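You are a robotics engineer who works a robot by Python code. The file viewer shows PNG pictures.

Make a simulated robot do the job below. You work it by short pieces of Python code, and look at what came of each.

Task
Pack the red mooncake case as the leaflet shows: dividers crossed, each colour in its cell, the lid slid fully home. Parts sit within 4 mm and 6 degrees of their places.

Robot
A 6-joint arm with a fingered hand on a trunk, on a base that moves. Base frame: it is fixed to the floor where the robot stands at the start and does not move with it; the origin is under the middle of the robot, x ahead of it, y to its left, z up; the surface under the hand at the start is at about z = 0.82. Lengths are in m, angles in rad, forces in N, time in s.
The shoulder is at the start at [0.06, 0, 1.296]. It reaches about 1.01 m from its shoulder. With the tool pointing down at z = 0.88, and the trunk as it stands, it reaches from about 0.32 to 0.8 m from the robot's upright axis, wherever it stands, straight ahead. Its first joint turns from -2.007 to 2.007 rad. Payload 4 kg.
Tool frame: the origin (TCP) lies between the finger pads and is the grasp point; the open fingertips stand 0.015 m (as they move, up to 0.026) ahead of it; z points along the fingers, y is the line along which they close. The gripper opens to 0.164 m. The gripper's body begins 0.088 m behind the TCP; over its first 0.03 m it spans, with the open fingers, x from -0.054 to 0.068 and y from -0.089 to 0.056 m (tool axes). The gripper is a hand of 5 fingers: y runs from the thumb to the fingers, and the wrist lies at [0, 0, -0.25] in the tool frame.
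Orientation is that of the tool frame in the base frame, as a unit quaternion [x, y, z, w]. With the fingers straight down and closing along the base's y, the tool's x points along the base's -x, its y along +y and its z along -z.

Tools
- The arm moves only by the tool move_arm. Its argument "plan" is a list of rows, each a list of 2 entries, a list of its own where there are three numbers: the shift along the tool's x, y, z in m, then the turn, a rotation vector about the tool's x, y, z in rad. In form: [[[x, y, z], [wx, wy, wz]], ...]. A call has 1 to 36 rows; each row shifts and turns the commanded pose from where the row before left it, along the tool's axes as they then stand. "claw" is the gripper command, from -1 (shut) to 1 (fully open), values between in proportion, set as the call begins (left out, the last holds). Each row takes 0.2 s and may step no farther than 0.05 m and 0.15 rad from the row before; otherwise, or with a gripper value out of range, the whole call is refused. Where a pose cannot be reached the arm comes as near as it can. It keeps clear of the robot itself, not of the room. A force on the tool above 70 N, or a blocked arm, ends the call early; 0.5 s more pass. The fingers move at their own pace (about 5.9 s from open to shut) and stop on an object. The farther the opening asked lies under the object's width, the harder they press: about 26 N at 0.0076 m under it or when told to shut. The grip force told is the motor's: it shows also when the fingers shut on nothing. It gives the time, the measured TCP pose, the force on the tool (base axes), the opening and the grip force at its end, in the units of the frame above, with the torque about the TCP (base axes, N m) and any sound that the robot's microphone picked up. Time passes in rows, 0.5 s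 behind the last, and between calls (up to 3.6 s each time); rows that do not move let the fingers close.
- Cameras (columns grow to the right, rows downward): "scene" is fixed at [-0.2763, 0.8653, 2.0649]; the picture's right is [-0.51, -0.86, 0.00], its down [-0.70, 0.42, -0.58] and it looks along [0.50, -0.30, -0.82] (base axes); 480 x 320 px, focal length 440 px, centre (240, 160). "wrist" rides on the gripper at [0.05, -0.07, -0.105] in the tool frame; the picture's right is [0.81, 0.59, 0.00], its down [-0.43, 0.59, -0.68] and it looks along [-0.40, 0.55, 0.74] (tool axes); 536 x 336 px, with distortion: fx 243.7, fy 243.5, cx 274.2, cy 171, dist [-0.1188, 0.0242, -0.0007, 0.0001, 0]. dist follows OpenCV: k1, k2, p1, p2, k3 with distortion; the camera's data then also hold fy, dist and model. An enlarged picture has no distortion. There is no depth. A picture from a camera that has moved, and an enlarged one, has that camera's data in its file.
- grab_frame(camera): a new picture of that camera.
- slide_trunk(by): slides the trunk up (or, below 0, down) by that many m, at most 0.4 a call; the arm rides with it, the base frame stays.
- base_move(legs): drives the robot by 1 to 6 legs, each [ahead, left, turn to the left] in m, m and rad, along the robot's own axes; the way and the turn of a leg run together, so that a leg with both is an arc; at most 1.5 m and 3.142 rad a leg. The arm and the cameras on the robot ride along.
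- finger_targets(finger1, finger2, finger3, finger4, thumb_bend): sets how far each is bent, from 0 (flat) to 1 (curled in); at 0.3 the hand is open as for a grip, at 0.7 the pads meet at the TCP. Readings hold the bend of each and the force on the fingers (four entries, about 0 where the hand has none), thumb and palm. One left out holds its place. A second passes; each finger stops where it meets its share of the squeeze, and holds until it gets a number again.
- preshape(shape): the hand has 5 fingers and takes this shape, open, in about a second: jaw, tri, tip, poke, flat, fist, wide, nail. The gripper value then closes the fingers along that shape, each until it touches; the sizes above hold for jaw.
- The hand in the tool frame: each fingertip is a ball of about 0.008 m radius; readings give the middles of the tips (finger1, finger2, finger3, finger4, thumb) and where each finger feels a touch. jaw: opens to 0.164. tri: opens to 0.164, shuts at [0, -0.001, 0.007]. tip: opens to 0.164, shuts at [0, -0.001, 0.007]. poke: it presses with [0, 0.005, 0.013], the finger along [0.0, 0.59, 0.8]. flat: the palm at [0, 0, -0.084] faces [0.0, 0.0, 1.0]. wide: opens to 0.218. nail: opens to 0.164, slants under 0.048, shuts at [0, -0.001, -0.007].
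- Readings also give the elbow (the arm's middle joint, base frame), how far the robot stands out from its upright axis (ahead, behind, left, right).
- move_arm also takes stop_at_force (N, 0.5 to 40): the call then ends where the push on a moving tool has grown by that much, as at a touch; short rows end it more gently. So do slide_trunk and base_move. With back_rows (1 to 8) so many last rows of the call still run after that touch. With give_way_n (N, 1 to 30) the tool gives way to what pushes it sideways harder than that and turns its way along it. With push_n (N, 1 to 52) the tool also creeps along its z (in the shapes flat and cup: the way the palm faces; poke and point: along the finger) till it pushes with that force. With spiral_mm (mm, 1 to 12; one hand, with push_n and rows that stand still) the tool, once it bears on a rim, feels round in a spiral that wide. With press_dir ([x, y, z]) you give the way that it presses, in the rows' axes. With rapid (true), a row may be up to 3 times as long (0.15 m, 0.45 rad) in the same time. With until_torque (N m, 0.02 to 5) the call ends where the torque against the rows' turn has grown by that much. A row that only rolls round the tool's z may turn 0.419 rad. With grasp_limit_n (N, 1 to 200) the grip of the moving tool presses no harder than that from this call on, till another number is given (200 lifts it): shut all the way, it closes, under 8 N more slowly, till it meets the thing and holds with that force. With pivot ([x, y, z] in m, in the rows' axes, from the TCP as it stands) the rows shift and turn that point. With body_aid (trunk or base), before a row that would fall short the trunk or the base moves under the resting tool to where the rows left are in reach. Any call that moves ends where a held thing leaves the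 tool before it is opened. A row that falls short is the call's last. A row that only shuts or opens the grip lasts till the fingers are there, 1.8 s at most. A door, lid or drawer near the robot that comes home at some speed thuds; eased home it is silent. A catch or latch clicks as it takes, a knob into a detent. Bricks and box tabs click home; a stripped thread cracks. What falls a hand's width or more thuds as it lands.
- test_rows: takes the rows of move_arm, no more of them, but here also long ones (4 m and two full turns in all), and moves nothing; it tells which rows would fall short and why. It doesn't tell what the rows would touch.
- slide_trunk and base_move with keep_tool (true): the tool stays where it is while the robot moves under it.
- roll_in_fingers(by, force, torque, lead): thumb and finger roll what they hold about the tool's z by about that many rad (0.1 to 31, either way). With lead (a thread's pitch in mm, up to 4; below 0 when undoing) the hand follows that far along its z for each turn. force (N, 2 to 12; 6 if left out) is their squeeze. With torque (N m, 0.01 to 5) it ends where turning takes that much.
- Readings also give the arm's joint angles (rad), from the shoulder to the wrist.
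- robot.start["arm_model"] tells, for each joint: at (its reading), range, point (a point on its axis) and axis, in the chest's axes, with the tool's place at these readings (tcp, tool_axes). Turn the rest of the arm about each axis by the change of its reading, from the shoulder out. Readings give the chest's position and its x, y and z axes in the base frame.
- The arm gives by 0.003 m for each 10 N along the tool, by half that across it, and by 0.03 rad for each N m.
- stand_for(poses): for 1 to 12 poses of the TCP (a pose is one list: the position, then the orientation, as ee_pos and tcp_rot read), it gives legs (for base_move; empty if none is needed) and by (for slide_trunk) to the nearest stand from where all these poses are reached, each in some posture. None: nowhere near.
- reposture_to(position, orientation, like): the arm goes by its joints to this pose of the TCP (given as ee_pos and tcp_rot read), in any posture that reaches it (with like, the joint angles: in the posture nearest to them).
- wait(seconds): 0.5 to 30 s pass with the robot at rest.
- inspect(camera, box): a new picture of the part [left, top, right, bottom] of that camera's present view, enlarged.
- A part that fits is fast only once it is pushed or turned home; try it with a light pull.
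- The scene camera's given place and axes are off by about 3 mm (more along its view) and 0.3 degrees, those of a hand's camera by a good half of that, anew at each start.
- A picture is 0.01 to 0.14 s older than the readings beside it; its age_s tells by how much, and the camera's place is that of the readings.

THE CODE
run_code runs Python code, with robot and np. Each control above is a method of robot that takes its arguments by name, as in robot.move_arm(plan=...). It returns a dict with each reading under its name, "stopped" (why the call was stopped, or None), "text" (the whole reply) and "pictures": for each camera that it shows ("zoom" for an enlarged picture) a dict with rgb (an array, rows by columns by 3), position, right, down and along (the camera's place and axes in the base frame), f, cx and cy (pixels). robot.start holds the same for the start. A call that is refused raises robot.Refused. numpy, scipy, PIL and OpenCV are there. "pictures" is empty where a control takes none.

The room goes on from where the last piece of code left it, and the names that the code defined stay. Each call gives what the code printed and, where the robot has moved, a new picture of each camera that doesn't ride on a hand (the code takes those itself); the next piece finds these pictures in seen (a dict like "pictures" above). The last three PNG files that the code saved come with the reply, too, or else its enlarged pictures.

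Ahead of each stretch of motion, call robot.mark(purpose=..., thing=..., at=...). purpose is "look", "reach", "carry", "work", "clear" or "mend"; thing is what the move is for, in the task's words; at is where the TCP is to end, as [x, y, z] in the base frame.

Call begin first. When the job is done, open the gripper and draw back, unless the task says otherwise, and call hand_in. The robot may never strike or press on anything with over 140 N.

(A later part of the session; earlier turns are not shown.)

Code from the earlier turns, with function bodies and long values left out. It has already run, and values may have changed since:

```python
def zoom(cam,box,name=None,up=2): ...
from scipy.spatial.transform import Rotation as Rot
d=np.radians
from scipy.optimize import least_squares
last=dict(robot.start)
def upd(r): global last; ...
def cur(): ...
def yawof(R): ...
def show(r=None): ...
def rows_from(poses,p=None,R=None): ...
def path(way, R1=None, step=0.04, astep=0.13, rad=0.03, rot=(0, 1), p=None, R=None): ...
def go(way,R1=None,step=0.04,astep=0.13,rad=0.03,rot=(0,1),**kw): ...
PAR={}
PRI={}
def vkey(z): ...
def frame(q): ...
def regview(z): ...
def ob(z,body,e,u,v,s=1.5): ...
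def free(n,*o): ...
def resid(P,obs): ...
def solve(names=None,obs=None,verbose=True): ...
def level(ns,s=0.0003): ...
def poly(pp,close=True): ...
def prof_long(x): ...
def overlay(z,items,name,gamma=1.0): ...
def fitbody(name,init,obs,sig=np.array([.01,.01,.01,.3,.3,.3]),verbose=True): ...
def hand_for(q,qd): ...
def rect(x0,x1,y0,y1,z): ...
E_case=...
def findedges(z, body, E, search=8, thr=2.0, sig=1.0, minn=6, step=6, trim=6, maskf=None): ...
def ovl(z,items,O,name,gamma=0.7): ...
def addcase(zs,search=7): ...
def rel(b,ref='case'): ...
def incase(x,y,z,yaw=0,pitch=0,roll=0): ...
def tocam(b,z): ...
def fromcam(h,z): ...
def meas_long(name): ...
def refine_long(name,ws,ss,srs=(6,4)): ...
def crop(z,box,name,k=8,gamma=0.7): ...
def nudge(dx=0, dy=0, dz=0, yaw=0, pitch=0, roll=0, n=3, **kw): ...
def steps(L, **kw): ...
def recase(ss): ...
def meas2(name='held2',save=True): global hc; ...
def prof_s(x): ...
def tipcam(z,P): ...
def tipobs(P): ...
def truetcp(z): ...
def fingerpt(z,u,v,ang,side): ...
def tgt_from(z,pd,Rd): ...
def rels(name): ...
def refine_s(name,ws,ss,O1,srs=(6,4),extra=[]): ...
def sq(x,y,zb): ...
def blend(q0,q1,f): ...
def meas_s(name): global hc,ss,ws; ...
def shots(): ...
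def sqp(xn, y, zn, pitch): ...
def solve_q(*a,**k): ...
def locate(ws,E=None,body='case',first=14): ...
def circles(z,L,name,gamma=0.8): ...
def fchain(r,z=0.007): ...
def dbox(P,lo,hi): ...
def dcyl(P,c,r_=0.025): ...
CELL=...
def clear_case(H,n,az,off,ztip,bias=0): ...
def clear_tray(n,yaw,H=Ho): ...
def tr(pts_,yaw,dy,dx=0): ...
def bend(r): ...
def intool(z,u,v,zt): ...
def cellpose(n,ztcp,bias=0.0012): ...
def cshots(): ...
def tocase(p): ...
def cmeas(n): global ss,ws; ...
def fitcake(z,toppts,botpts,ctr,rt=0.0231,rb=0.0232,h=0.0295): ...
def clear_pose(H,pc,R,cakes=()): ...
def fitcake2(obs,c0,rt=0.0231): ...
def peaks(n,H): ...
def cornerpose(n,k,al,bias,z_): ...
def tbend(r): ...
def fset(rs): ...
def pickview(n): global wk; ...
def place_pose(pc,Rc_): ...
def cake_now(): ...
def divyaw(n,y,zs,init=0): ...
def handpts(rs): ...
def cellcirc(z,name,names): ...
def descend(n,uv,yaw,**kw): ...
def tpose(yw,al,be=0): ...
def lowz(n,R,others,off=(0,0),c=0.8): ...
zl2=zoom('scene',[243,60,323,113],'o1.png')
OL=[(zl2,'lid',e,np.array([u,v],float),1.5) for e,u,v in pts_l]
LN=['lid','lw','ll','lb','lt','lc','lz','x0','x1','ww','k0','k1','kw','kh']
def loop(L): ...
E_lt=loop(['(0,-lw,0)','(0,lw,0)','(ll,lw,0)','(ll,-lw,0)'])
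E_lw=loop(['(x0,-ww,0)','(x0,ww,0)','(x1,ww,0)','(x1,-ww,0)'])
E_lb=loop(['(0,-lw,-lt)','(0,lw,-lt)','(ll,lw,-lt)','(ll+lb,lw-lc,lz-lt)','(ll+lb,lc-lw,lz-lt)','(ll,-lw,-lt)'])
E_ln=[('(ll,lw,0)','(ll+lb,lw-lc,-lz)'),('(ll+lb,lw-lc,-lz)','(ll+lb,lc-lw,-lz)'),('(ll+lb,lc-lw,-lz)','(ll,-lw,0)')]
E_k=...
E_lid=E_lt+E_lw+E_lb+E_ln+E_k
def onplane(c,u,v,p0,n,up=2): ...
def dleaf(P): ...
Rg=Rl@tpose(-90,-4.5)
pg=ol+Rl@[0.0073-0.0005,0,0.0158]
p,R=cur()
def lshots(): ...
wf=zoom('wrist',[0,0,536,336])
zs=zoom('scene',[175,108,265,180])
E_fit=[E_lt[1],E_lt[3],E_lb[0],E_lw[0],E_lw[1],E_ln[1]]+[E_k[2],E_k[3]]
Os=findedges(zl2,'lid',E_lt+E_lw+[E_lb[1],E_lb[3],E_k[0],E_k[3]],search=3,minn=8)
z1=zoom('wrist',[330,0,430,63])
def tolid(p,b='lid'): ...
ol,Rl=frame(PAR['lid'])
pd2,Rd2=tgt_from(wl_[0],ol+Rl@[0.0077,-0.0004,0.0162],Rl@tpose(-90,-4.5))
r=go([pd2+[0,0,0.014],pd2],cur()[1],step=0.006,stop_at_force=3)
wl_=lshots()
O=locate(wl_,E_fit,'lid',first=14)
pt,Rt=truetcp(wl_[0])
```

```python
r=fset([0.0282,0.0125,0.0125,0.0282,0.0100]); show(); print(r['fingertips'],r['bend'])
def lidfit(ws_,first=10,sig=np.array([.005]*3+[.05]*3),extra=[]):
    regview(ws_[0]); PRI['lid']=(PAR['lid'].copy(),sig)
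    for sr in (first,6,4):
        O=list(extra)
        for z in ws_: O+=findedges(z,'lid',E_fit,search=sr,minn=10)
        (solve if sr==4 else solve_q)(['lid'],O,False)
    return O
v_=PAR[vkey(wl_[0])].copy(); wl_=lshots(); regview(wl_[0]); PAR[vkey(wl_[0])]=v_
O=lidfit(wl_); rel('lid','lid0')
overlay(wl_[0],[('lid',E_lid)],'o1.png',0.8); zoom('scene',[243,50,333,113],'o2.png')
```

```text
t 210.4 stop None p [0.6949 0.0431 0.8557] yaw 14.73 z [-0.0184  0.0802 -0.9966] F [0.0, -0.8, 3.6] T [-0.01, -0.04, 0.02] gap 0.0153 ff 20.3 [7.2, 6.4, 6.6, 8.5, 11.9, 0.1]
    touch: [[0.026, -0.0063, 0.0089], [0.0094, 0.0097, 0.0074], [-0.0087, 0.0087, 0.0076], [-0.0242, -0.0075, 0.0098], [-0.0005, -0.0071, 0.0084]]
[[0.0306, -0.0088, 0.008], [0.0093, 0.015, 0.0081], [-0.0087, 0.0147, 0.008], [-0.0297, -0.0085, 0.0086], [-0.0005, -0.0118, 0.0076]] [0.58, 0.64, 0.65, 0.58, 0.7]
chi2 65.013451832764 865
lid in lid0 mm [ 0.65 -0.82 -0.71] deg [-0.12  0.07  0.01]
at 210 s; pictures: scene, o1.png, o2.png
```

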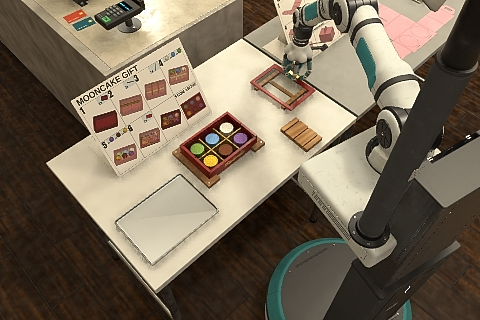

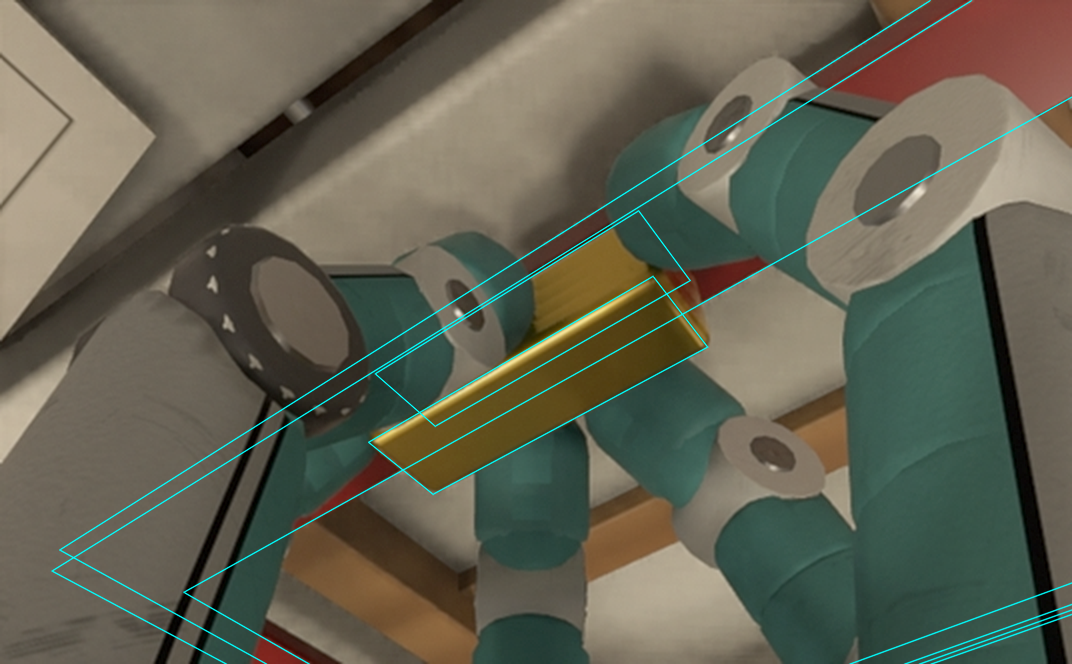

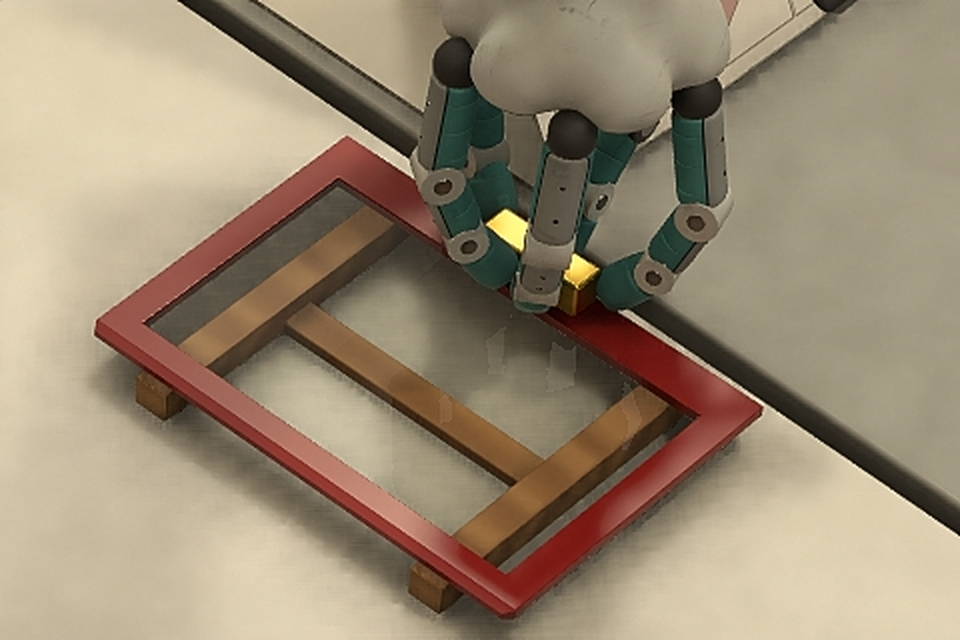

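```python
hl=tocam('lid',wl_[0]); hl0=hl
pend,_=place_pose([-0.22,0,0.009],np.eye(3))
robot.mark(purpose='carry',thing='lid',at=list(map(float,pend)))
p,R=cur()
r=go([p+Rl@[0.003,0,0.035]],R,step=0.008); print(r['fingertips'])
def inhand(h):
    R0=hl0[1]; return (R0.T@(h[0]-hl0[0])*1000).round(2),Rot.from_matrix(R0.T@h[1]).as_euler('ZYX',degrees=True).round(2)
wl_=lshots(); regview(wl_[0]); PAR['lid']=fromcam(hl,wl_[0])
wf=zoom('wrist',[0,0,536,336]); overlay(wf,[('lid',E_lid)],'o1.png',0.8); sl=zoom('scene',[243,45,333,108]); overlay(sl,[('lid',E_lid)],'o2.png')
```

```text
7 rows t 212.3 stop None p [0.6925 0.0476 0.8899] yaw 14.72 z [-0.0204  0.08   -0.9966] F [0.1, -0.4, -0.4] T [-0.09, -0.01, 0.03] gap 0.0156 ff 14.8 [3.7, 5.9, 6.0, 4.2, 9.4, 0.0]
    touch: [[0.0262, -0.0083, 0.0074], [0.0097, 0.008, 0.0069], [-0.008, 0.0083, 0.007], [-0.024, -0.0088, 0.0074], [-0.0002, -0.008, 0.0088]]
[[0.0306, -0.0112, 0.0084], [0.01, 0.0142, 0.008], [-0.0093, 0.0146, 0.0078], [-0.0296, -0.0092, 0.0073], [-0.0004, -0.0135, 0.0081]]
at 212 s; pictures: scene, o1.png, o2.png
```

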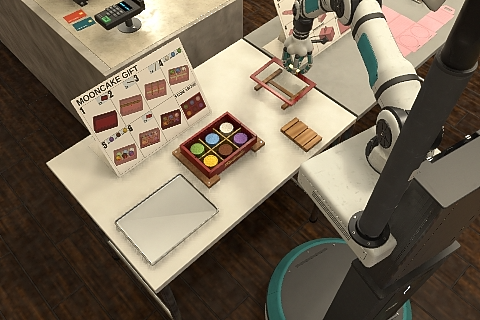

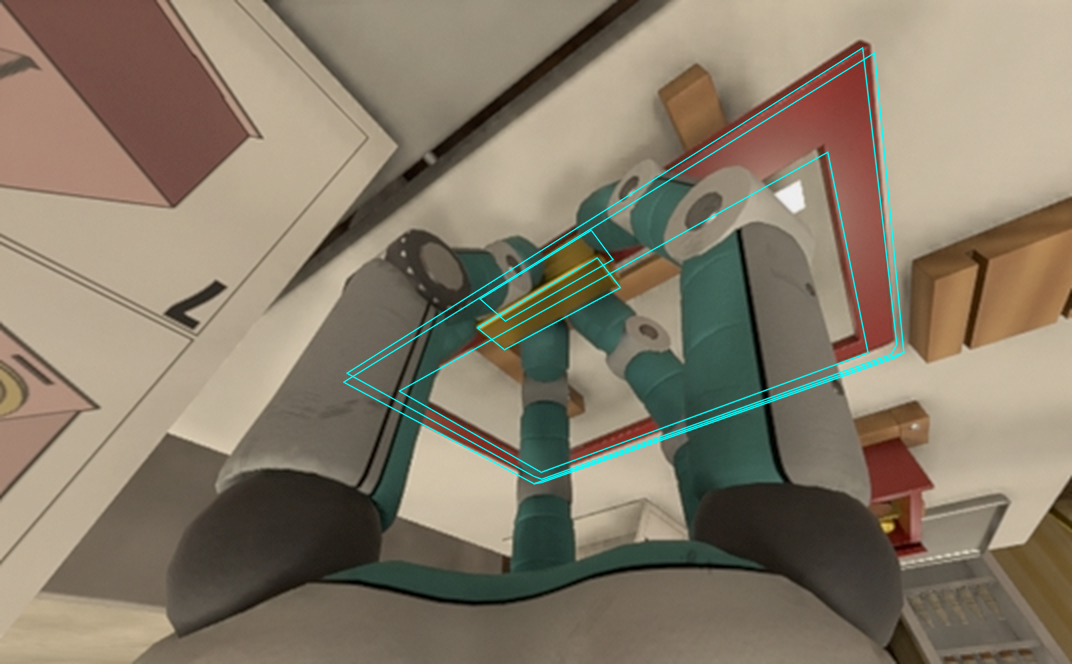

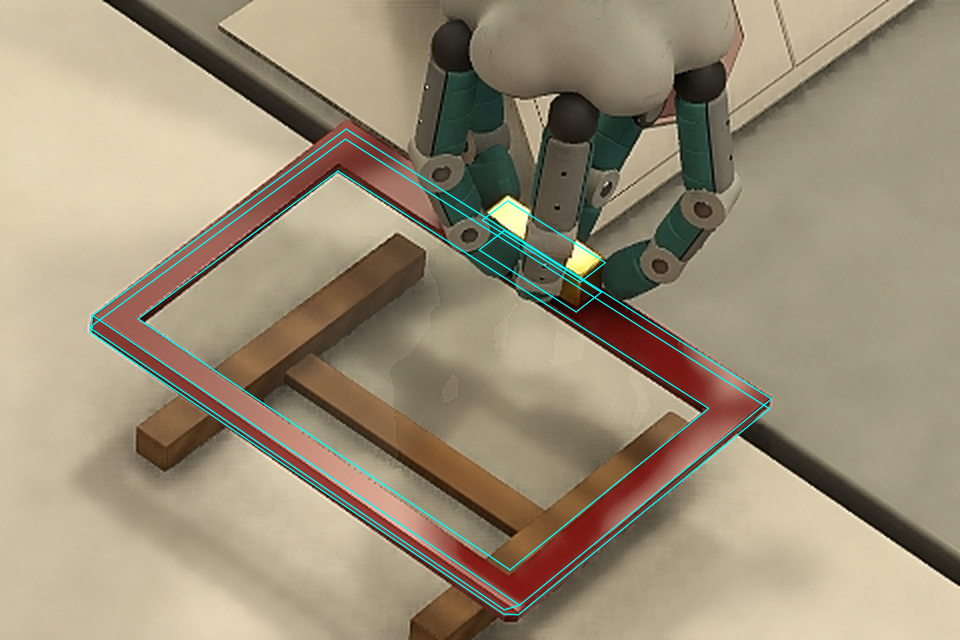

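```python
PAR['lid'][4]+=d(2.0)
O=lidfit(wl_,first=16); hl=tocam('lid',wl_[0]); print(inhand(hl),PAR['lid'][:3],np.degrees(PAR['lid'][3:]))
ovl(wl_[2],[('lid',E_lid)],O,'o1.png'); ovl(wl_[3],[('lid',E_lid)],O,'o2.png'); overlay(sl,[('lid',E_lid)],'o3.png')
qd=incase(-0.0764-0.1478-0.010,0,-0.0063)
pd,Rd=hand_for(PAR['lid'],qd); print(pd,yawof(Rd),Rd[:,2])
p,R=cur(); way=[p+[-0.02,0.03,0.045],pd+[0.015,-0.03,0.05],pd]
P_=path(way,Rd,0.028,0.09,0.04,(0.12,0.85)); print(len(P_))
# sweep check of the lid outline
o_,S_=frame(PAR['lid']); G=np.array([[x,y,-0.005] for x in np.linspace(0,0.148,12) for y in np.linspace(-.106,.106,17)]); Gt=(o_+G@S_.T-p)@R
oc,Rc=frame(PAR['case'])
for q,S in P_:
    Q=q+Gt@S.T; print(q.round(3),round(yawof(S)),round(1000*dleaf(Q).min()),round(1000*dbox((Q-oc)@Rc,(-.0764,-.111,-.06),(.0764,.111,0)).min()))
print(robot.test_rows(plan=rows_from(P_))['text'])
```

```text
chi2 193.32019170474877 712
(array([-1.08, -2.09, -0.  ]), array([ 0.63,  1.88, -0.37])) [0.6972 0.0415 0.8707] [105.3054   1.9334  -0.0862]
[0.3259 0.4153 0.8879] -77.6945645998908 [ 0.1131  0.026  -0.9932]
27
[0.691 0.05  0.893] 15 45 182
[0.686 0.057 0.904] 15 54 173
[0.677 0.07  0.921] 15 68 160
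[0.664 0.085 0.931] 15 87 144
[0.648 0.1   0.935] 10 98 125
[0.631 0.116 0.935] 5 108 99
[0.615 0.131 0.935] 0 120 75
[0.598 0.147 0.936] -5 133 54
[0.581 0.162 0.936] -10 147 38
[0.565 0.178 0.936] -15 162 33
[0.548 0.193 0.936] -20 179 33
[0.531 0.209 0.936] -26 197 33
[0.515 0.224 0.936] -31 215 34
[0.498 0.24  0.936] -36 235 34
[0.481 0.255 0.937] -41 256 35
[0.465 0.271 0.937] -46 278 35
[0.448 0.286 0.937] -51 297 36
[0.431 0.302 0.937] -57 313 36
[0.415 0.317 0.937] -62 324 37
[0.398 0.332 0.937] -67 334 37
[0.381 0.348 0.938] -72 345 38
[0.365 0.363 0.937] -77 358 38
[0.349 0.379 0.933] -78 378 34
[0.337 0.394 0.921] -78 394 22
[0.33  0.406 0.903] -78 405 8
[0.327 0.413 0.892] -78 411 9
[0.326 0.415 0.888] -78 413 10
every row is in reach
fingertips at the last pose, as now bent (base frame): [[0.31, 0.443, 0.878], [0.339, 0.428, 0.881], [0.343, 0.409, 0.881], [0.324, 0.383, 0.88], [0.315, 0.412, 0.877]]
at 212 s; pictures: scene, o1.png, o2.png, o3.png
```

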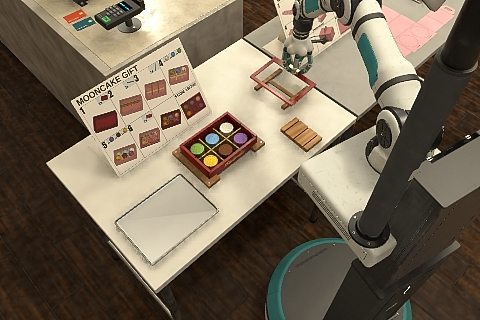

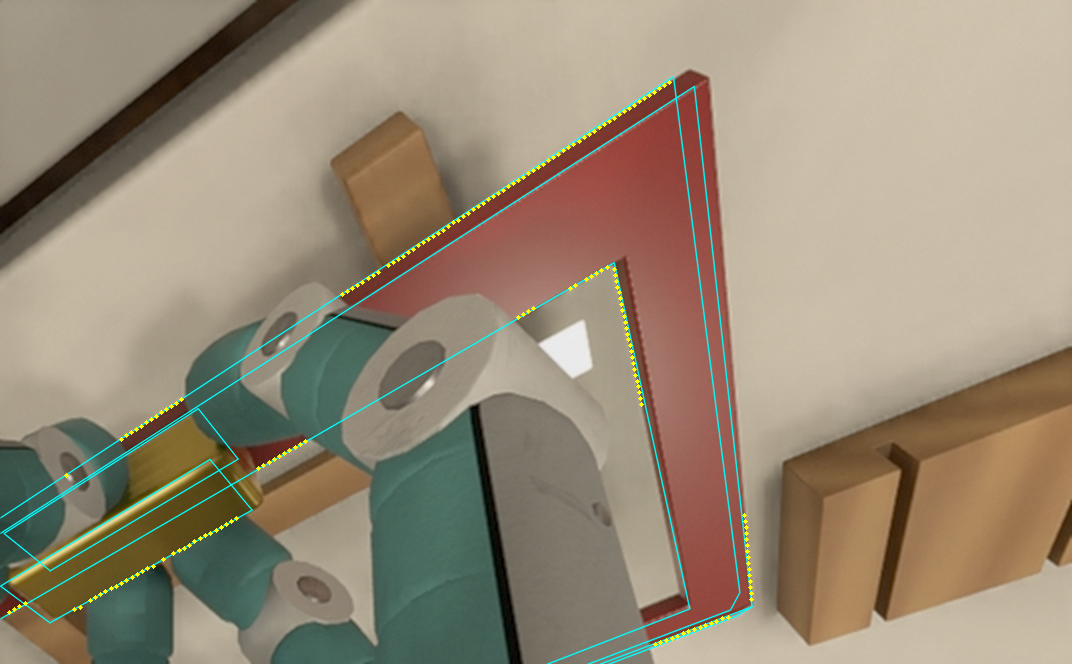

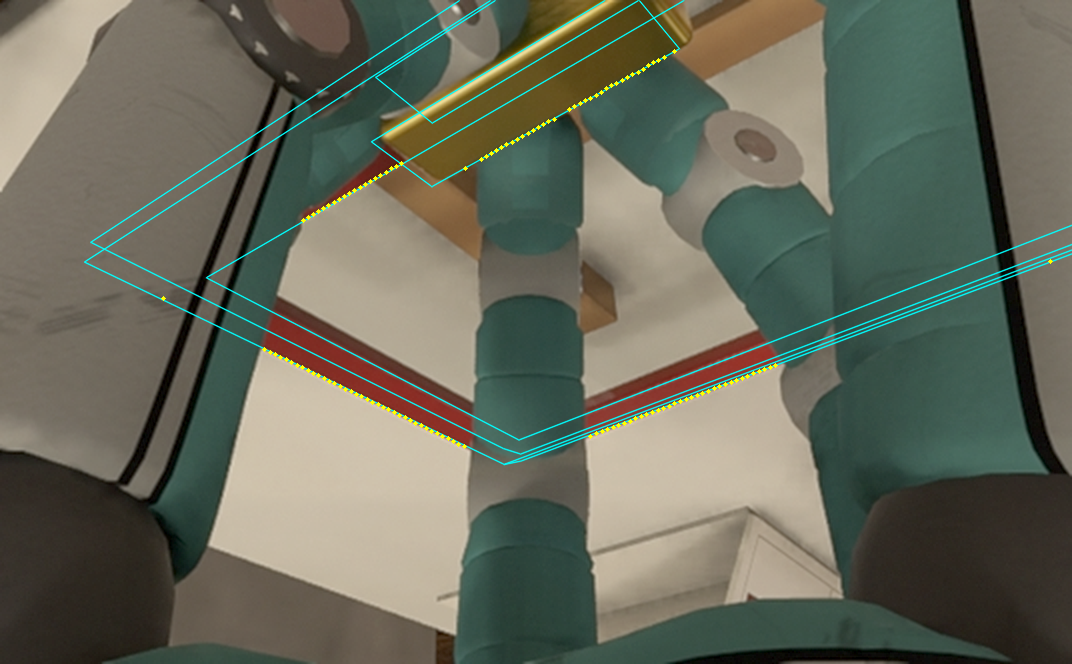

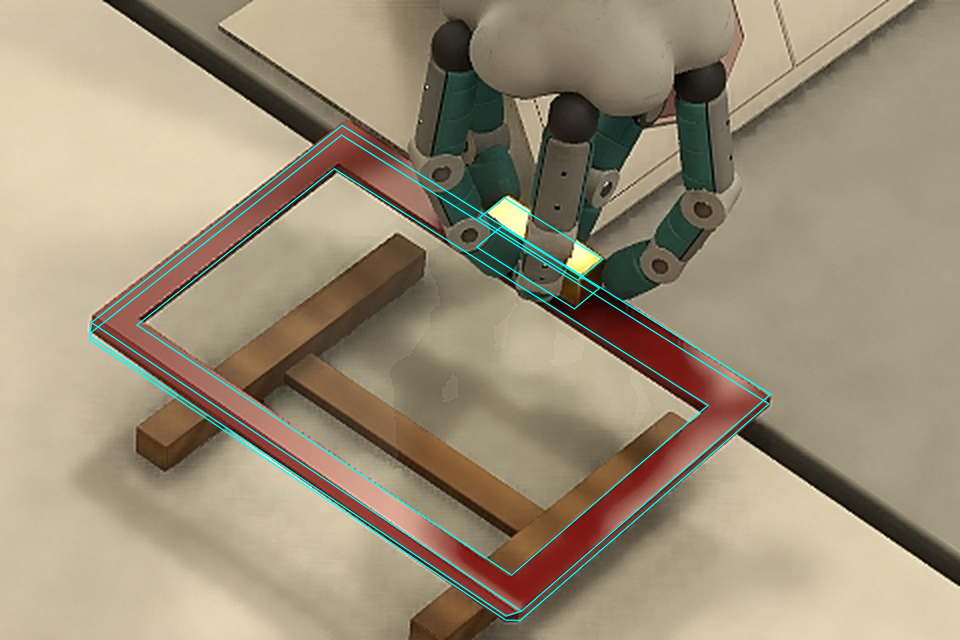

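```python
E_fit=[E_lt[1],E_lt[3],E_lb[0],E_lw[0],('(x0,ww,-lt)','(x1,ww,-lt)'),('(x1,ww,-lt)','(x1,-ww,-lt)'),('(x1,-ww,-lt)','(x0,-ww,-lt)'),E_ln[1],E_k[2]]
fitbody('lid',PAR['lid'],[(wl_[2],'(0,lw,0)',709,78),(wl_[2],'(0,lw,-lt)',689,70),(wl_[2],'(x0,ww,0)',627,257),(wl_[2],'(ll,lw,0)',752,605),(wl_[3],'(k1,-kw,kh)',441,180),(wl_[3],'(k1,kw,kh)',692,42)],sig=np.array([.005]*3+[.03]*3))
O=lidfit(wl_,first=10); hl=tocam('lid',wl_[0]); print(inhand(hl),PAR['lid'][:3],np.degrees(PAR['lid'][3:]))
ovl(wl_[2],[('lid',E_lid)],O,'o1.png'); ovl(wl_[3],[('lid',E_lid)],O,'o2.png'); overlay(sl,[('lid',E_lid)],'o3.png')
```

```text
chi2 3.9050147197653864 12
lid [0.6951 0.0407 0.8708] [104.6768   2.0048  -0.5735]
chi2 79.24817966612173 1036
(array([-1.42,  0.16,  0.37]), array([-0.05,  1.94, -1.07])) [0.6952 0.0406 0.8711] [104.6237   1.9991  -0.7864]
at 212 s; pictures: o1.png, o2.png, o3.png
```

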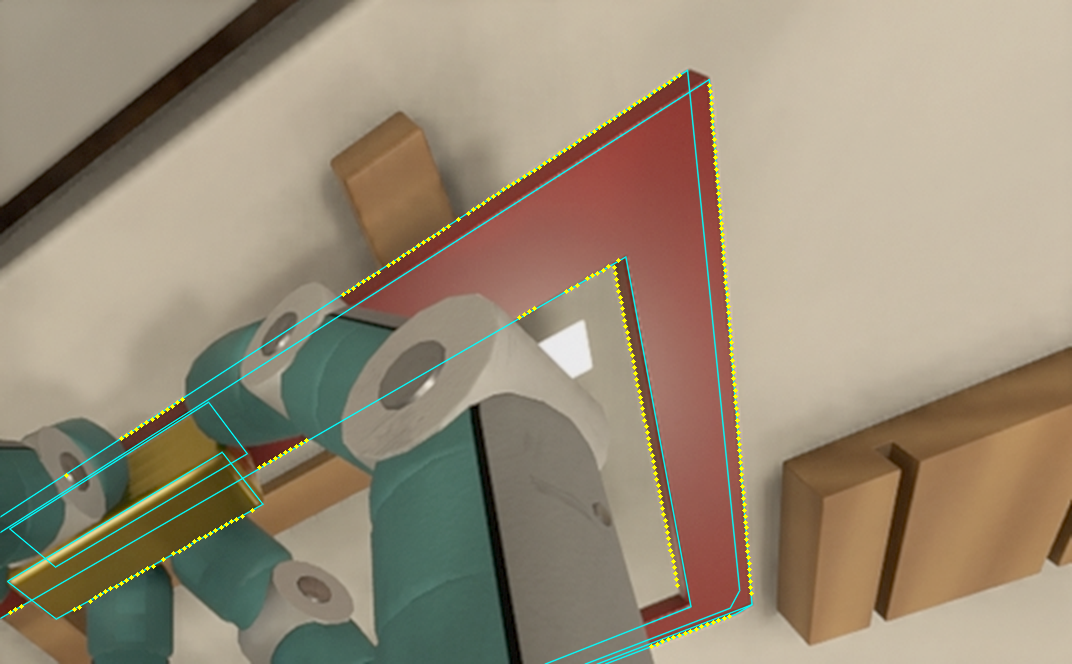

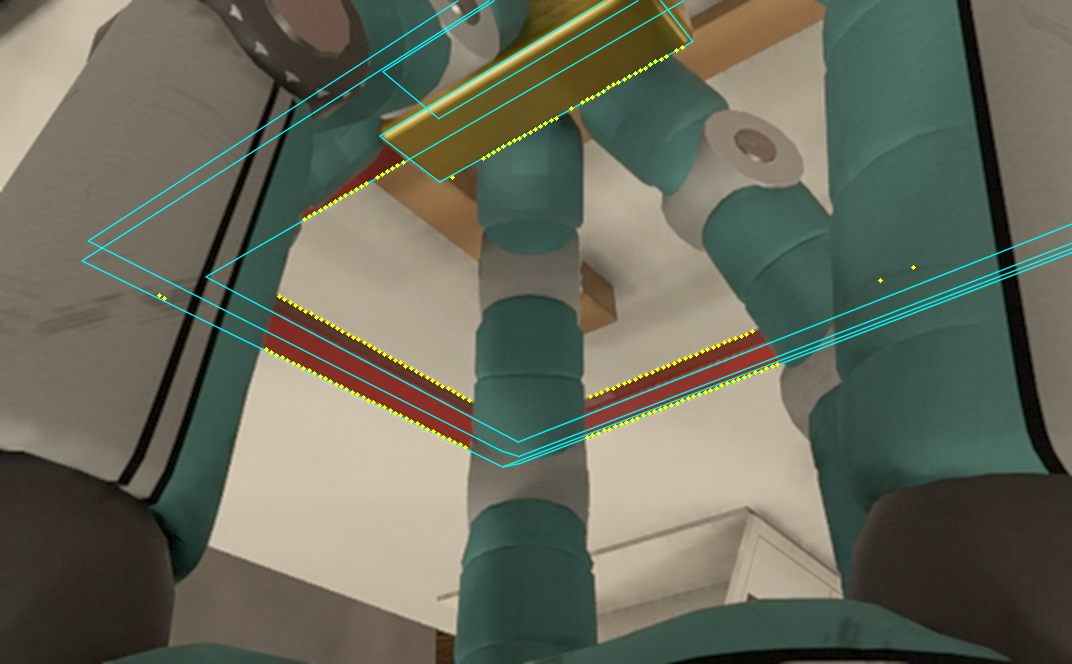

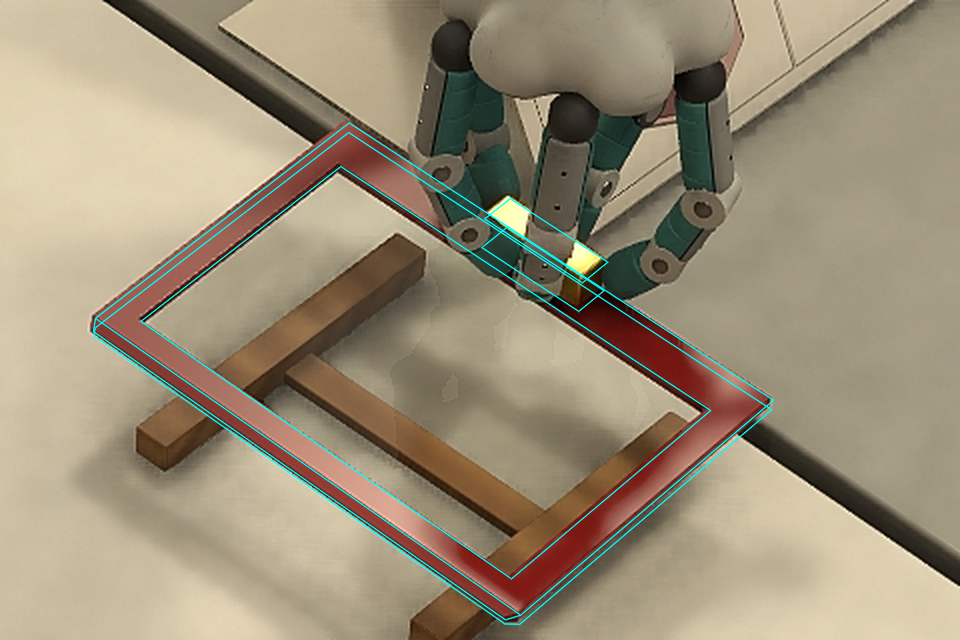

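```python
qd=incase(-0.0764-0.1478-0.012,0,-0.0055,0,d(-0.6),0)
pd,Rd=hand_for(PAR['lid'],qd); print(pd,yawof(Rd),Rd[:,2])
robot.mark(purpose='carry',thing='lid',at=list(map(float,pd)))
p,R=cur()
r=go([p+[-0.02,0.03,0.045],pd+[0.010,-0.03,0.05],pd],Rd,step=0.028,astep=0.09,rad=0.04,rot=(0.12,0.85)); print(r['fingertips'])
wl_=lshots(); regview(wl_[0]); PAR['lid']=fromcam(hl,wl_[0])
O=lidfit(wl_,first=12); hl=tocam('lid',wl_[0]); print(inhand(hl)); rel('lid','case')
wf=zoom('wrist',[0,0,536,336]); overlay(wf,[('lid',E_lid),('case',E_case[:16]+E_case[20:])],'o1.png',0.8); sl=zoom('scene',[175,115,310,215]); overlay(sl,[('lid',E_lid),('case',E_case[:16]+E_case[20:])],'o2.png')
```

```text
[0.3246 0.4126 0.8884] -77.09339069821942 [ 0.1215  0.0413 -0.9917]
27 rows t 218.0 stop None p [0.3689 0.354  0.9387] yaw -74.52 z [ 0.1141  0.0512 -0.9922] F [0.1, -0.9, -0.5] T [-0.01, 0.05, 0.02] gap 0.0158 ff 21.8 [3.4, 8.7, 9.2, 6.9, 15.1, 0.0]
    touch: [[0.0249, -0.0082, 0.0074], [0.0104, 0.0082, 0.0073], [-0.0089, 0.0075, 0.0077], [-0.0236, -0.0074, 0.007], [-0.0006, -0.008, 0.0082]]
[[0.0308, -0.0121, 0.008], [0.0106, 0.0132, 0.0087], [-0.008, 0.0139, 0.0072], [-0.0292, -0.0097, 0.0066], [-0.0004, -0.0135, 0.0081]]
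chi2 84.95753366639826 1008
(array([-1.38,  0.38,  0.6 ]), array([ 1.42,  1.32, -1.55]))
lid in case mm [-207.19  -66.26   46.03] deg [ 3.93 -1.09 -0.27]
at 218 s; pictures: scene, o1.png, o2.png
```

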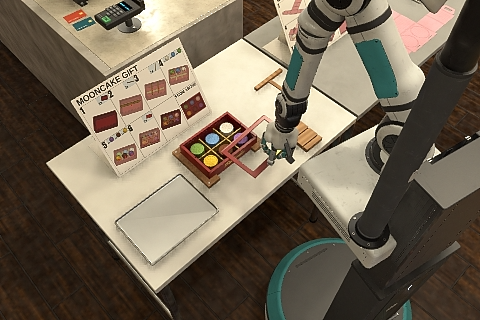

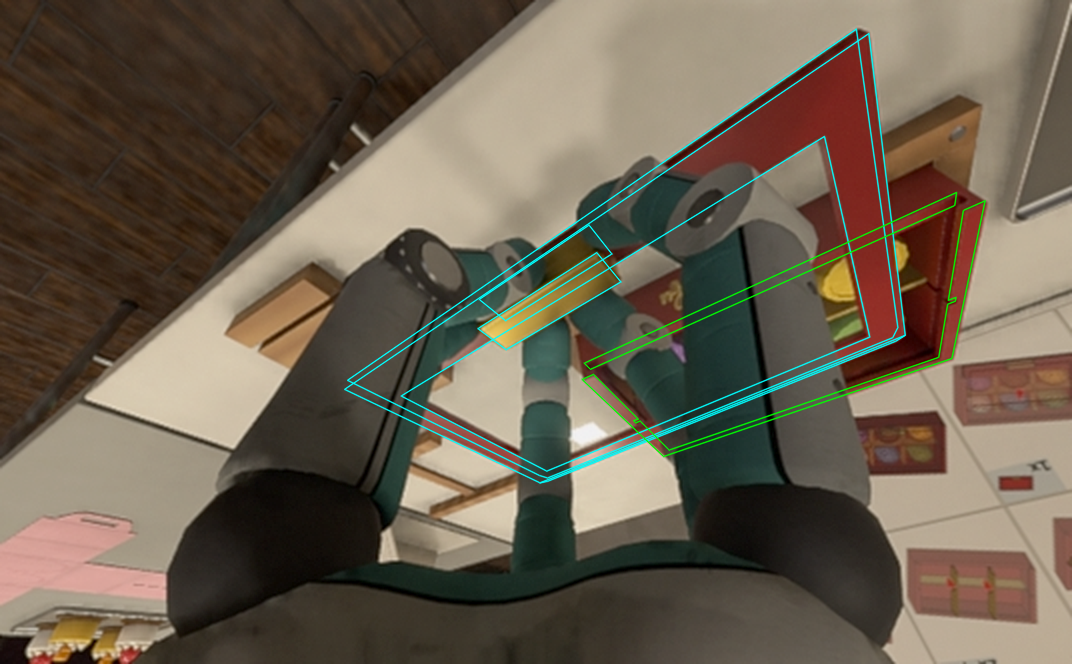

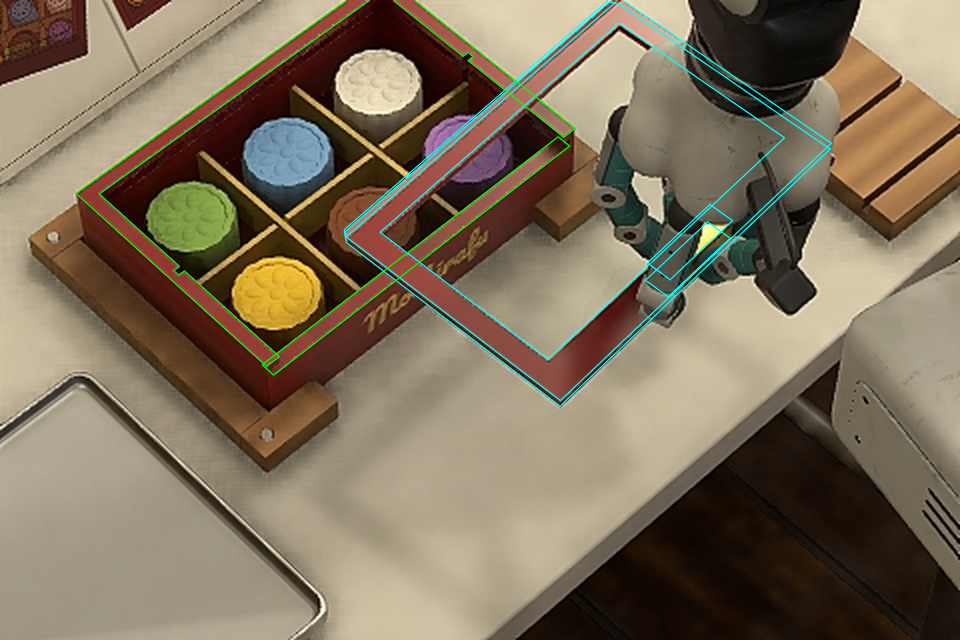

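```python
print(r['text'])
for j in robot.start['arm_model']['joints'] if isinstance(robot.start['arm_model'],dict) and 'joints' in robot.start['arm_model'] else [robot.start['arm_model']]: print(j)
qd=incase(-0.0764-0.1478-0.010,0,-0.0058,0,0,0)
pd,Rd=hand_for(PAR['lid'],qd); print(pd,yawof(Rd),Rd[:,2])
print(robot.test_rows(plan=rows_from(path([pd+[0.0,-0.01,0.05],pd],Rd,0.02)))['text'])
qe=incase(-0.0764,0,-0.0065); pe,Re=hand_for(PAR['lid'],qe)
print(robot.stand_for(poses=[list(map(float,np.r_[q_,Rot.from_matrix(Rd).as_quat()])) for q_ in (pd+[0,0,0.05],pd,pe)]))
```

```text
time: 218.0
ee_pos: [0.3689, 0.354, 0.9387]
tcp_rot: [0.604, 0.795, 0.055, 0.03]
force: [0.1, -0.9, -0.5]
ft_torque: [-0.01, 0.05, 0.02]
finger_gap: 0.0158
finger_force: 21.8
shape: fingers
bend: [0.57, 0.65, 0.66, 0.59, 0.69]
finger forces: [3.4, 8.7, 9.2, 6.9, 15.1, 0.0]
fingertips: [[0.0308, -0.0121, 0.008], [0.0106, 0.0132, 0.0087], [-0.008, 0.0139, 0.0072], [-0.0292, -0.0097, 0.0066], [-0.0004, -0.0135, 0.0081]]
touch: [[0.0249, -0.0082, 0.0074], [0.0104, 0.0082, 0.0073], [-0.0089, 0.0075, 0.0077], [-0.0236, -0.0074, 0.007], [-0.0006, -0.008, 0.0082]]
joint angles: [-0.398, 0.518, 0.0, 2.491, 0.564, 0.007, -0.443]
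elbow: [0.2564, 0.3041, 1.5822]
out of reach, approached as far as the arm can: row 22 (row 22: the arm can't take that pose from this posture; short by 0.009 m and 0.035 rad)
joints allow a turn about the tool's z of: [3.491, -5.585]
trunk travel left (down, up): [-0.824, 0.166]
robot x, y, heading: [-0.0029, 0.2258, -0.01]
stands out: [0.421, 0.308, 0.308, 0.308]
chest position: [0.0027, 0.226, 1.2953]
chest axes: [[1.0, -0.0073, -0.0011], [0.0073, 1.0, -0.0014], [0.0011, 0.0014, 1.0]]
{'at': [-0.63111, 0.22986, 0.0, 2.23036, 0.00087, 0.68085, -0.94038], 'range': [[-1.95477, 1.95477], [-0.31416, 2.70526], [0.0, 0.0], [0.03491, 2.56563], [-2.86234, 2.86234], [-1.41372, 1.41372], [-3.00197, 3.00197]], 'point': [[0.0591, -0.002, -0.0996], [0.059, -0.0022, 0.0004], [0.0784, 0.0119, 0.1035], [0.1543, 0.0671, 0.3352], [0.2445, 0.1331, 0.2594], [0.3845, 0.2356, 0.0462], [0.3846, 0.2358, -0.0238]], 'axis': [[0.0008, 0.0017, -1.0], [-0.59, 0.8074, 0.0009], [0.0, 0.0, 0.0], [-0.59, 0.8074, 0.0009], [0.5092, 0.373, -0.7757], [-0.5895, 0.8078, 0.0015], [0.0008, 0.0024, -1.0]], 'slides': [False, False, False, False, False, False, False], 'tcp': [0.3847, 0.2363, -0.2038], 'tool_axes': [[-1.0, 0.0, -0.0008], [0.0, 1.0, 0.0024], [0.0008, 0.0024, -1.0]]}
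[0.3282 0.412  0.8867] -78.47379897095139 [ 0.0979  0.0436 -0.9942]
would fall short: row 2 (row 2: the arm can't take that pose from this posture; short by 0.012 m and 0.017 rad; another posture of the arm reaches the last pose; with body_aid the robot looks for a place from which the rows are in reach)
fingertips at the last pose, as now bent (base frame): [[0.31, 0.439, 0.878], [0.338, 0.424, 0.88], [0.343, 0.406, 0.881], [0.324, 0.381, 0.878], [0.315, 0.409, 0.877]]
{'stopped': None, 'text': 'legs: []\nby: 0.0', 'legs': [], 'by': 0.0, 'pictures': {}}
at 218 s; pictures: scene
```

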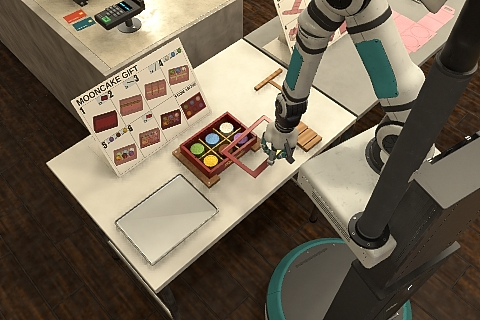

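```python
AM=robot.start['arm_model']
def fk(q):
    T=np.eye(3); t=np.zeros(3)
    for i in range(7):
        ax=np.array(AM['axis'][i]); 
        if not ax.any(): continue
        Ri=Rot.from_rotvec(ax/np.linalg.norm(ax)*(q[i]-AM['at'][i])).as_matrix(); pi=np.array(AM['point'][i])
        t=t+T@(pi-Ri@pi); T=T@Ri
    return t+T@np.array(AM['tcp']),T@np.array(AM['tool_axes']).T
ch=np.array(last['chest position']); CR=np.array(last['chest axes']).T
f_=fk(last['joint angles']); print(ch+CR@f_[0],(CR@f_[1])[:,2],cur()[0])
def ik(p_,R_,chp,q0=(-0.7,0.8,0,1.9,0,0.3,0)):
    def f(q):
        a,b=fk(q); return np.r_[(chp+CR@a-p_)*10,Rot.from_matrix((CR@b).T@R_).as_rotvec(),q[2]]
    return least_squares(f,q0).x.round(2)
for db in ((0,0,0),(0,-0.15,0),(0,-0.22,0),(-0.03,-0.22,0),(0,-0.15,-0.08),(0,0,-0.12)):
    print(db,[ik(q_,S_,ch+db)[[0,3,4,5,6]] for q_,S_ in (cur(),(pd,Rd),(pe,Re))])
```

```text
[0.3684 0.3509 0.9392] [ 0.115   0.0519 -0.992 ] [0.3689 0.354  0.9387]
(0, 0, 0) [array([-0.41,  2.49,  0.24,  0.01, -0.11]), array([-0.64,  2.43,  0.24, -0.1 ,  0.2 ]), array([-0.5 ,  2.  , -0.04,  0.21,  0.33])]
(0, -0.15, 0) [array([-0.77,  2.24, -0.24,  0.18,  0.73]), array([-0.94,  2.13, -0.36,  0.15,  1.09]), array([-0.75,  1.7 , -0.09,  0.4 ,  0.62])]
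(0, -0.22, 0) [array([-0.89,  2.08, -0.21,  0.28,  0.8 ]), array([-1.03,  1.95, -0.23,  0.27,  1.04]), array([-0.84,  1.5 , -0.09,  0.51,  0.7 ])]
(-0.03, -0.22, 0) [array([-0.84,  2.02, -0.17,  0.31,  0.71]), array([-0.98,  1.89, -0.19,  0.3 ,  0.95]), array([-0.8 ,  1.41, -0.07,  0.56,  0.65])]
(0, -0.15, -0.08) [array([-0.77,  2.29, -0.12,  0.36,  0.61]), array([-0.94,  2.2 , -0.18,  0.3 ,  0.9 ]), array([-0.75,  1.76, -0.07,  0.51,  0.6 ])]
(0, 0, -0.12) [array([-0.41,  2.54,  0.01,  0.38,  0.12]), array([-0.64,  2.54, -0.1 ,  0.23,  0.53]), array([-0.5 ,  2.08, -0.02,  0.43,  0.31])]
at 218 s; pictures: none, as the robot has not moved
```

```python
robot.mark(purpose='carry',thing='lid',at=list(map(float,pd)))
r=upd(robot.base_move(legs=[[0,-0.21,0]],keep_tool=True)); print(r['text'])
wl_=lshots(); regview(wl_[0]); PAR['lid']=fromcam(hl,wl_[0])
O=lidfit(wl_,first=12); hl=tocam('lid',wl_[0]); print(inhand(hl)); rel('lid','case')
wf=zoom('wrist',[0,0,536,336]); overlay(wf,[('lid',E_lid),('case',E_case[:16]+E_case[20:])],'o1.png',0.8)
pd,Rd=hand_for(PAR['lid'],qd); print(pd,yawof(Rd),Rd[:,2])
print(robot.test_rows(plan=rows_from(path([pd+[0.0,-0.01,0.05],pd],Rd,0.02)))['text'])
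```

```text
time: 218.5
ee_pos: [0.3688, 0.3541, 0.9387]
tcp_rot: [0.604, 0.795, 0.055, 0.03]
force: [0.9, -0.8, -1.7]
ft_torque: [-0.04, 0.06, 0.02]
finger_gap: 0.0158
finger_force: 21.7
shape: fingers
bend: [0.57, 0.65, 0.66, 0.59, 0.69]
finger forces: [3.3, 8.7, 9.2, 6.9, 15.1, 0.0]
fingertips: [[0.0308, -0.0121, 0.008], [0.0106, 0.0132, 0.0087], [-0.008, 0.0139, 0.0072], [-0.0292, -0.0097, 0.0066], [-0.0004, -0.0135, 0.0081]]
touch: [[0.0265, -0.0082, 0.008], [0.0098, 0.0075, 0.0066], [-0.0096, 0.0084, 0.0068], [-0.0235, -0.0078, 0.007], [0.0007, -0.0078, 0.0083]]
joint angles: [-0.4, 0.518, 0.0, 2.491, 0.564, 0.007, -0.443]
elbow: [0.2564, 0.3041, 1.5822]
trunk travel left (down, up): [-0.824, 0.166]
robot x, y, heading: [-0.0029, 0.2258, -0.01]
stands out: [0.421, 0.308, 0.308, 0.308]
chest position: [0.0027, 0.2261, 1.2953]
chest axes: [[1.0, -0.0073, -0.001], [0.0073, 1.0, -0.0015], [0.0011, 0.0014, 1.0]]
cut short: leg 1
chi2 86.79730667950658 1005
(array([-1.39,  0.36,  0.6 ]), array([ 1.45,  1.31, -1.54]))
lid in case mm [-207.28  -66.29   45.96] deg [ 3.96 -1.1  -0.27]
[0.3282 0.4122 0.8868] -78.49996047092799 [ 0.0976  0.0435 -0.9943]
every row is in reach
fingertips at the last pose, as now bent (base frame): [[0.31, 0.439, 0.878], [0.339, 0.424, 0.88], [0.343, 0.406, 0.88], [0.324, 0.381, 0.877], [0.315, 0.409, 0.877]]
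at 219 s; pictures: scene, o1.png
```

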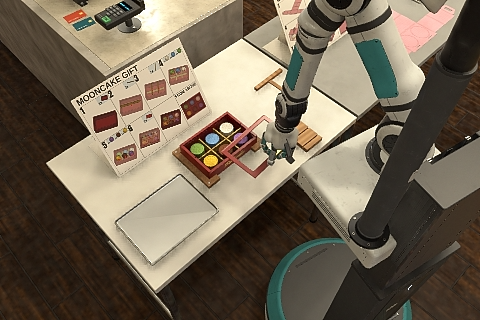

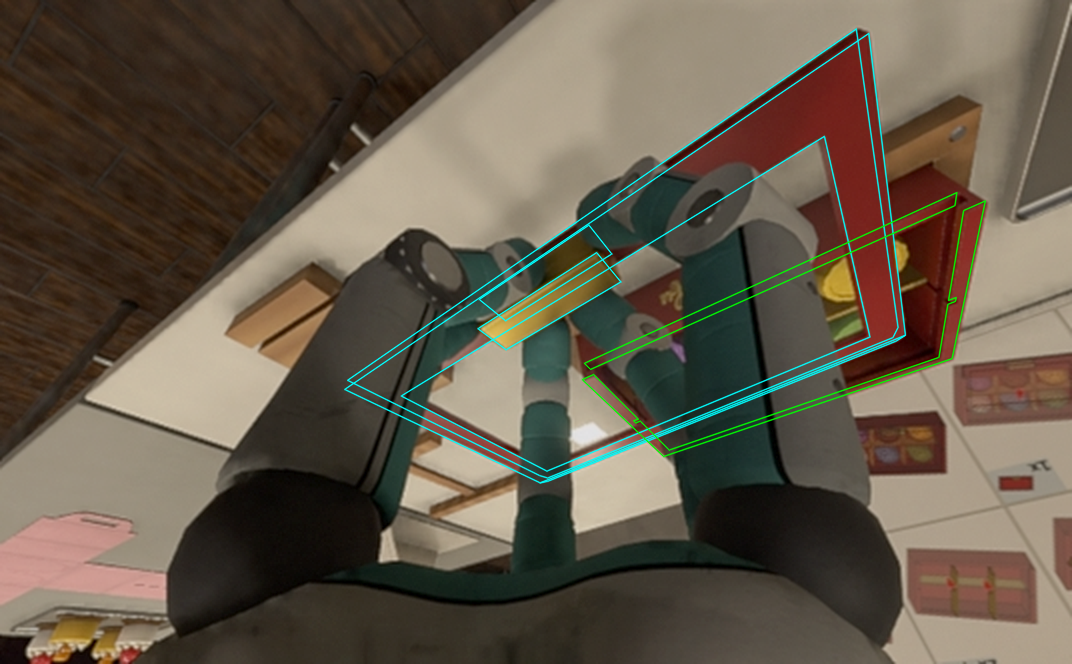

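```python
r=upd(robot.slide_trunk(by=-0.11,keep_tool=True)); print(r['text'])
```

```text
time: 223.4
ee_pos: [0.3685, 0.3541, 0.9392]
tcp_rot: [0.604, 0.795, 0.053, 0.031]
force: [-0.1, -0.1, 0.1]
ft_torque: [-0.01, 0.07, 0.0]
finger_gap: 0.0158
finger_force: 21.0
shape: fingers
bend: [0.57, 0.65, 0.66, 0.59, 0.69]
finger forces: [3.3, 8.7, 9.4, 6.9, 15.0, 0.0]
fingertips: [[0.0308, -0.0121, 0.008], [0.0106, 0.0132, 0.0087], [-0.008, 0.0139, 0.0072], [-0.0292, -0.0097, 0.0066], [-0.0004, -0.0135, 0.0081]]
touch: [[0.0259, -0.0074, 0.008], [0.0105, 0.0081, 0.0072], [-0.0086, 0.0083, 0.0065], [-0.0239, -0.0069, 0.0073], [-0.0005, -0.0082, 0.0082]]
joint angles: [-0.401, 0.134, 0.0, 2.545, 0.002, 0.339, 0.12]
elbow: [0.1417, 0.2548, 1.5333]
trunk travel left (down, up): [-0.714, 0.276]
robot x, y, heading: [-0.0029, 0.2258, -0.01]
stands out: [0.42, 0.308, 0.308, 0.308]
chest position: [0.0022, 0.2262, 1.1876]
chest axes: [[1.0, -0.0073, -0.0006], [0.0073, 1.0, -0.0013], [0.0006, 0.0013, 1.0]]
at 223 s; pictures: scene
```

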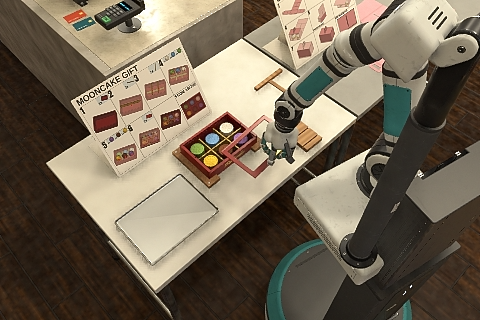

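```python
wl_=lshots(); regview(wl_[0]); PAR['lid']=fromcam(hl,wl_[0])
O=lidfit(wl_,first=12); hl=tocam('lid',wl_[0]); print(inhand(hl)); rel('lid','case')
ch=np.array(last['chest position'])
pd,Rd=hand_for(PAR['lid'],incase(-0.232,0,-0.0058)); w1_,_=hand_for(PAR['lid'],incase(-0.231,0,0.028)); pe,Re=hand_for(PAR['lid'],incase(-0.0764,0,-0.0065))
P_=path([w1_,pd],Rd,0.014,0.05,0.025,(0,0.8)); p,R=cur(); o_,S_=frame(PAR['lid']); Gt=(o_+G@S_.T-p)@R
for q,S in P_+[(pe,Re)]:
    Q=q+Gt@S.T; print(q.round(3),ik(q,S,ch),round(1000*dbox((Q-oc)@Rc,(-.0764,-.111,-.06),(.0764,.111,0)).min()))
print(robot.test_rows(plan=rows_from(P_+[(pd+(pe-pd)*u,Re) for u in np.linspace(0.1,1,10)]))['text'])
```

```text
chi2 91.08610960584468 1014
(array([-1.37,  0.38,  0.6 ]), array([ 1.46,  1.32, -1.55]))
lid in case mm [-209.32  -65.76   46.44] deg [ 3.95 -0.9  -0.56]
[0.367 0.356 0.939] [-0.42  0.14 -0.    2.54 -0.01  0.34  0.15] 42
[0.363 0.363 0.936] [-0.44  0.15 -0.    2.54 -0.02  0.33  0.19] 40
[0.357 0.374 0.933] [-0.48  0.16 -0.    2.54 -0.03  0.32  0.25] 36
[0.35  0.384 0.93 ] [-0.52  0.17 -0.    2.54 -0.04  0.31  0.32] 33
[0.344 0.395 0.926] [-0.57  0.18  0.    2.54 -0.06  0.31  0.38] 29
[0.338 0.405 0.92 ] [-0.6   0.2  -0.    2.54 -0.07  0.29  0.45] 24
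[0.333 0.412 0.91 ] [-0.63  0.24  0.    2.53 -0.08  0.26  0.5 ] 14
[0.332 0.412 0.897] [-0.63  0.28 -0.    2.53 -0.1   0.22  0.52] 7
[0.332 0.412 0.889] [-0.63  0.31 -0.    2.53 -0.11  0.2   0.53] 8
[0.332 0.412 0.887] [-0.63  0.32 -0.    2.52 -0.12  0.19  0.53] 8
[0.484 0.447 0.886] [-0.5   0.55 -0.    2.08 -0.02  0.4   0.31] -11
every row is in reach
fingertips at the last pose, as now bent (base frame): [[0.467, 0.474, 0.878], [0.495, 0.459, 0.88], [0.5, 0.441, 0.88], [0.481, 0.416, 0.877], [0.472, 0.444, 0.877]]
at 223 s; pictures: scene, 880_zoom.png, 881_zoom.png, 882_zoom.png
```

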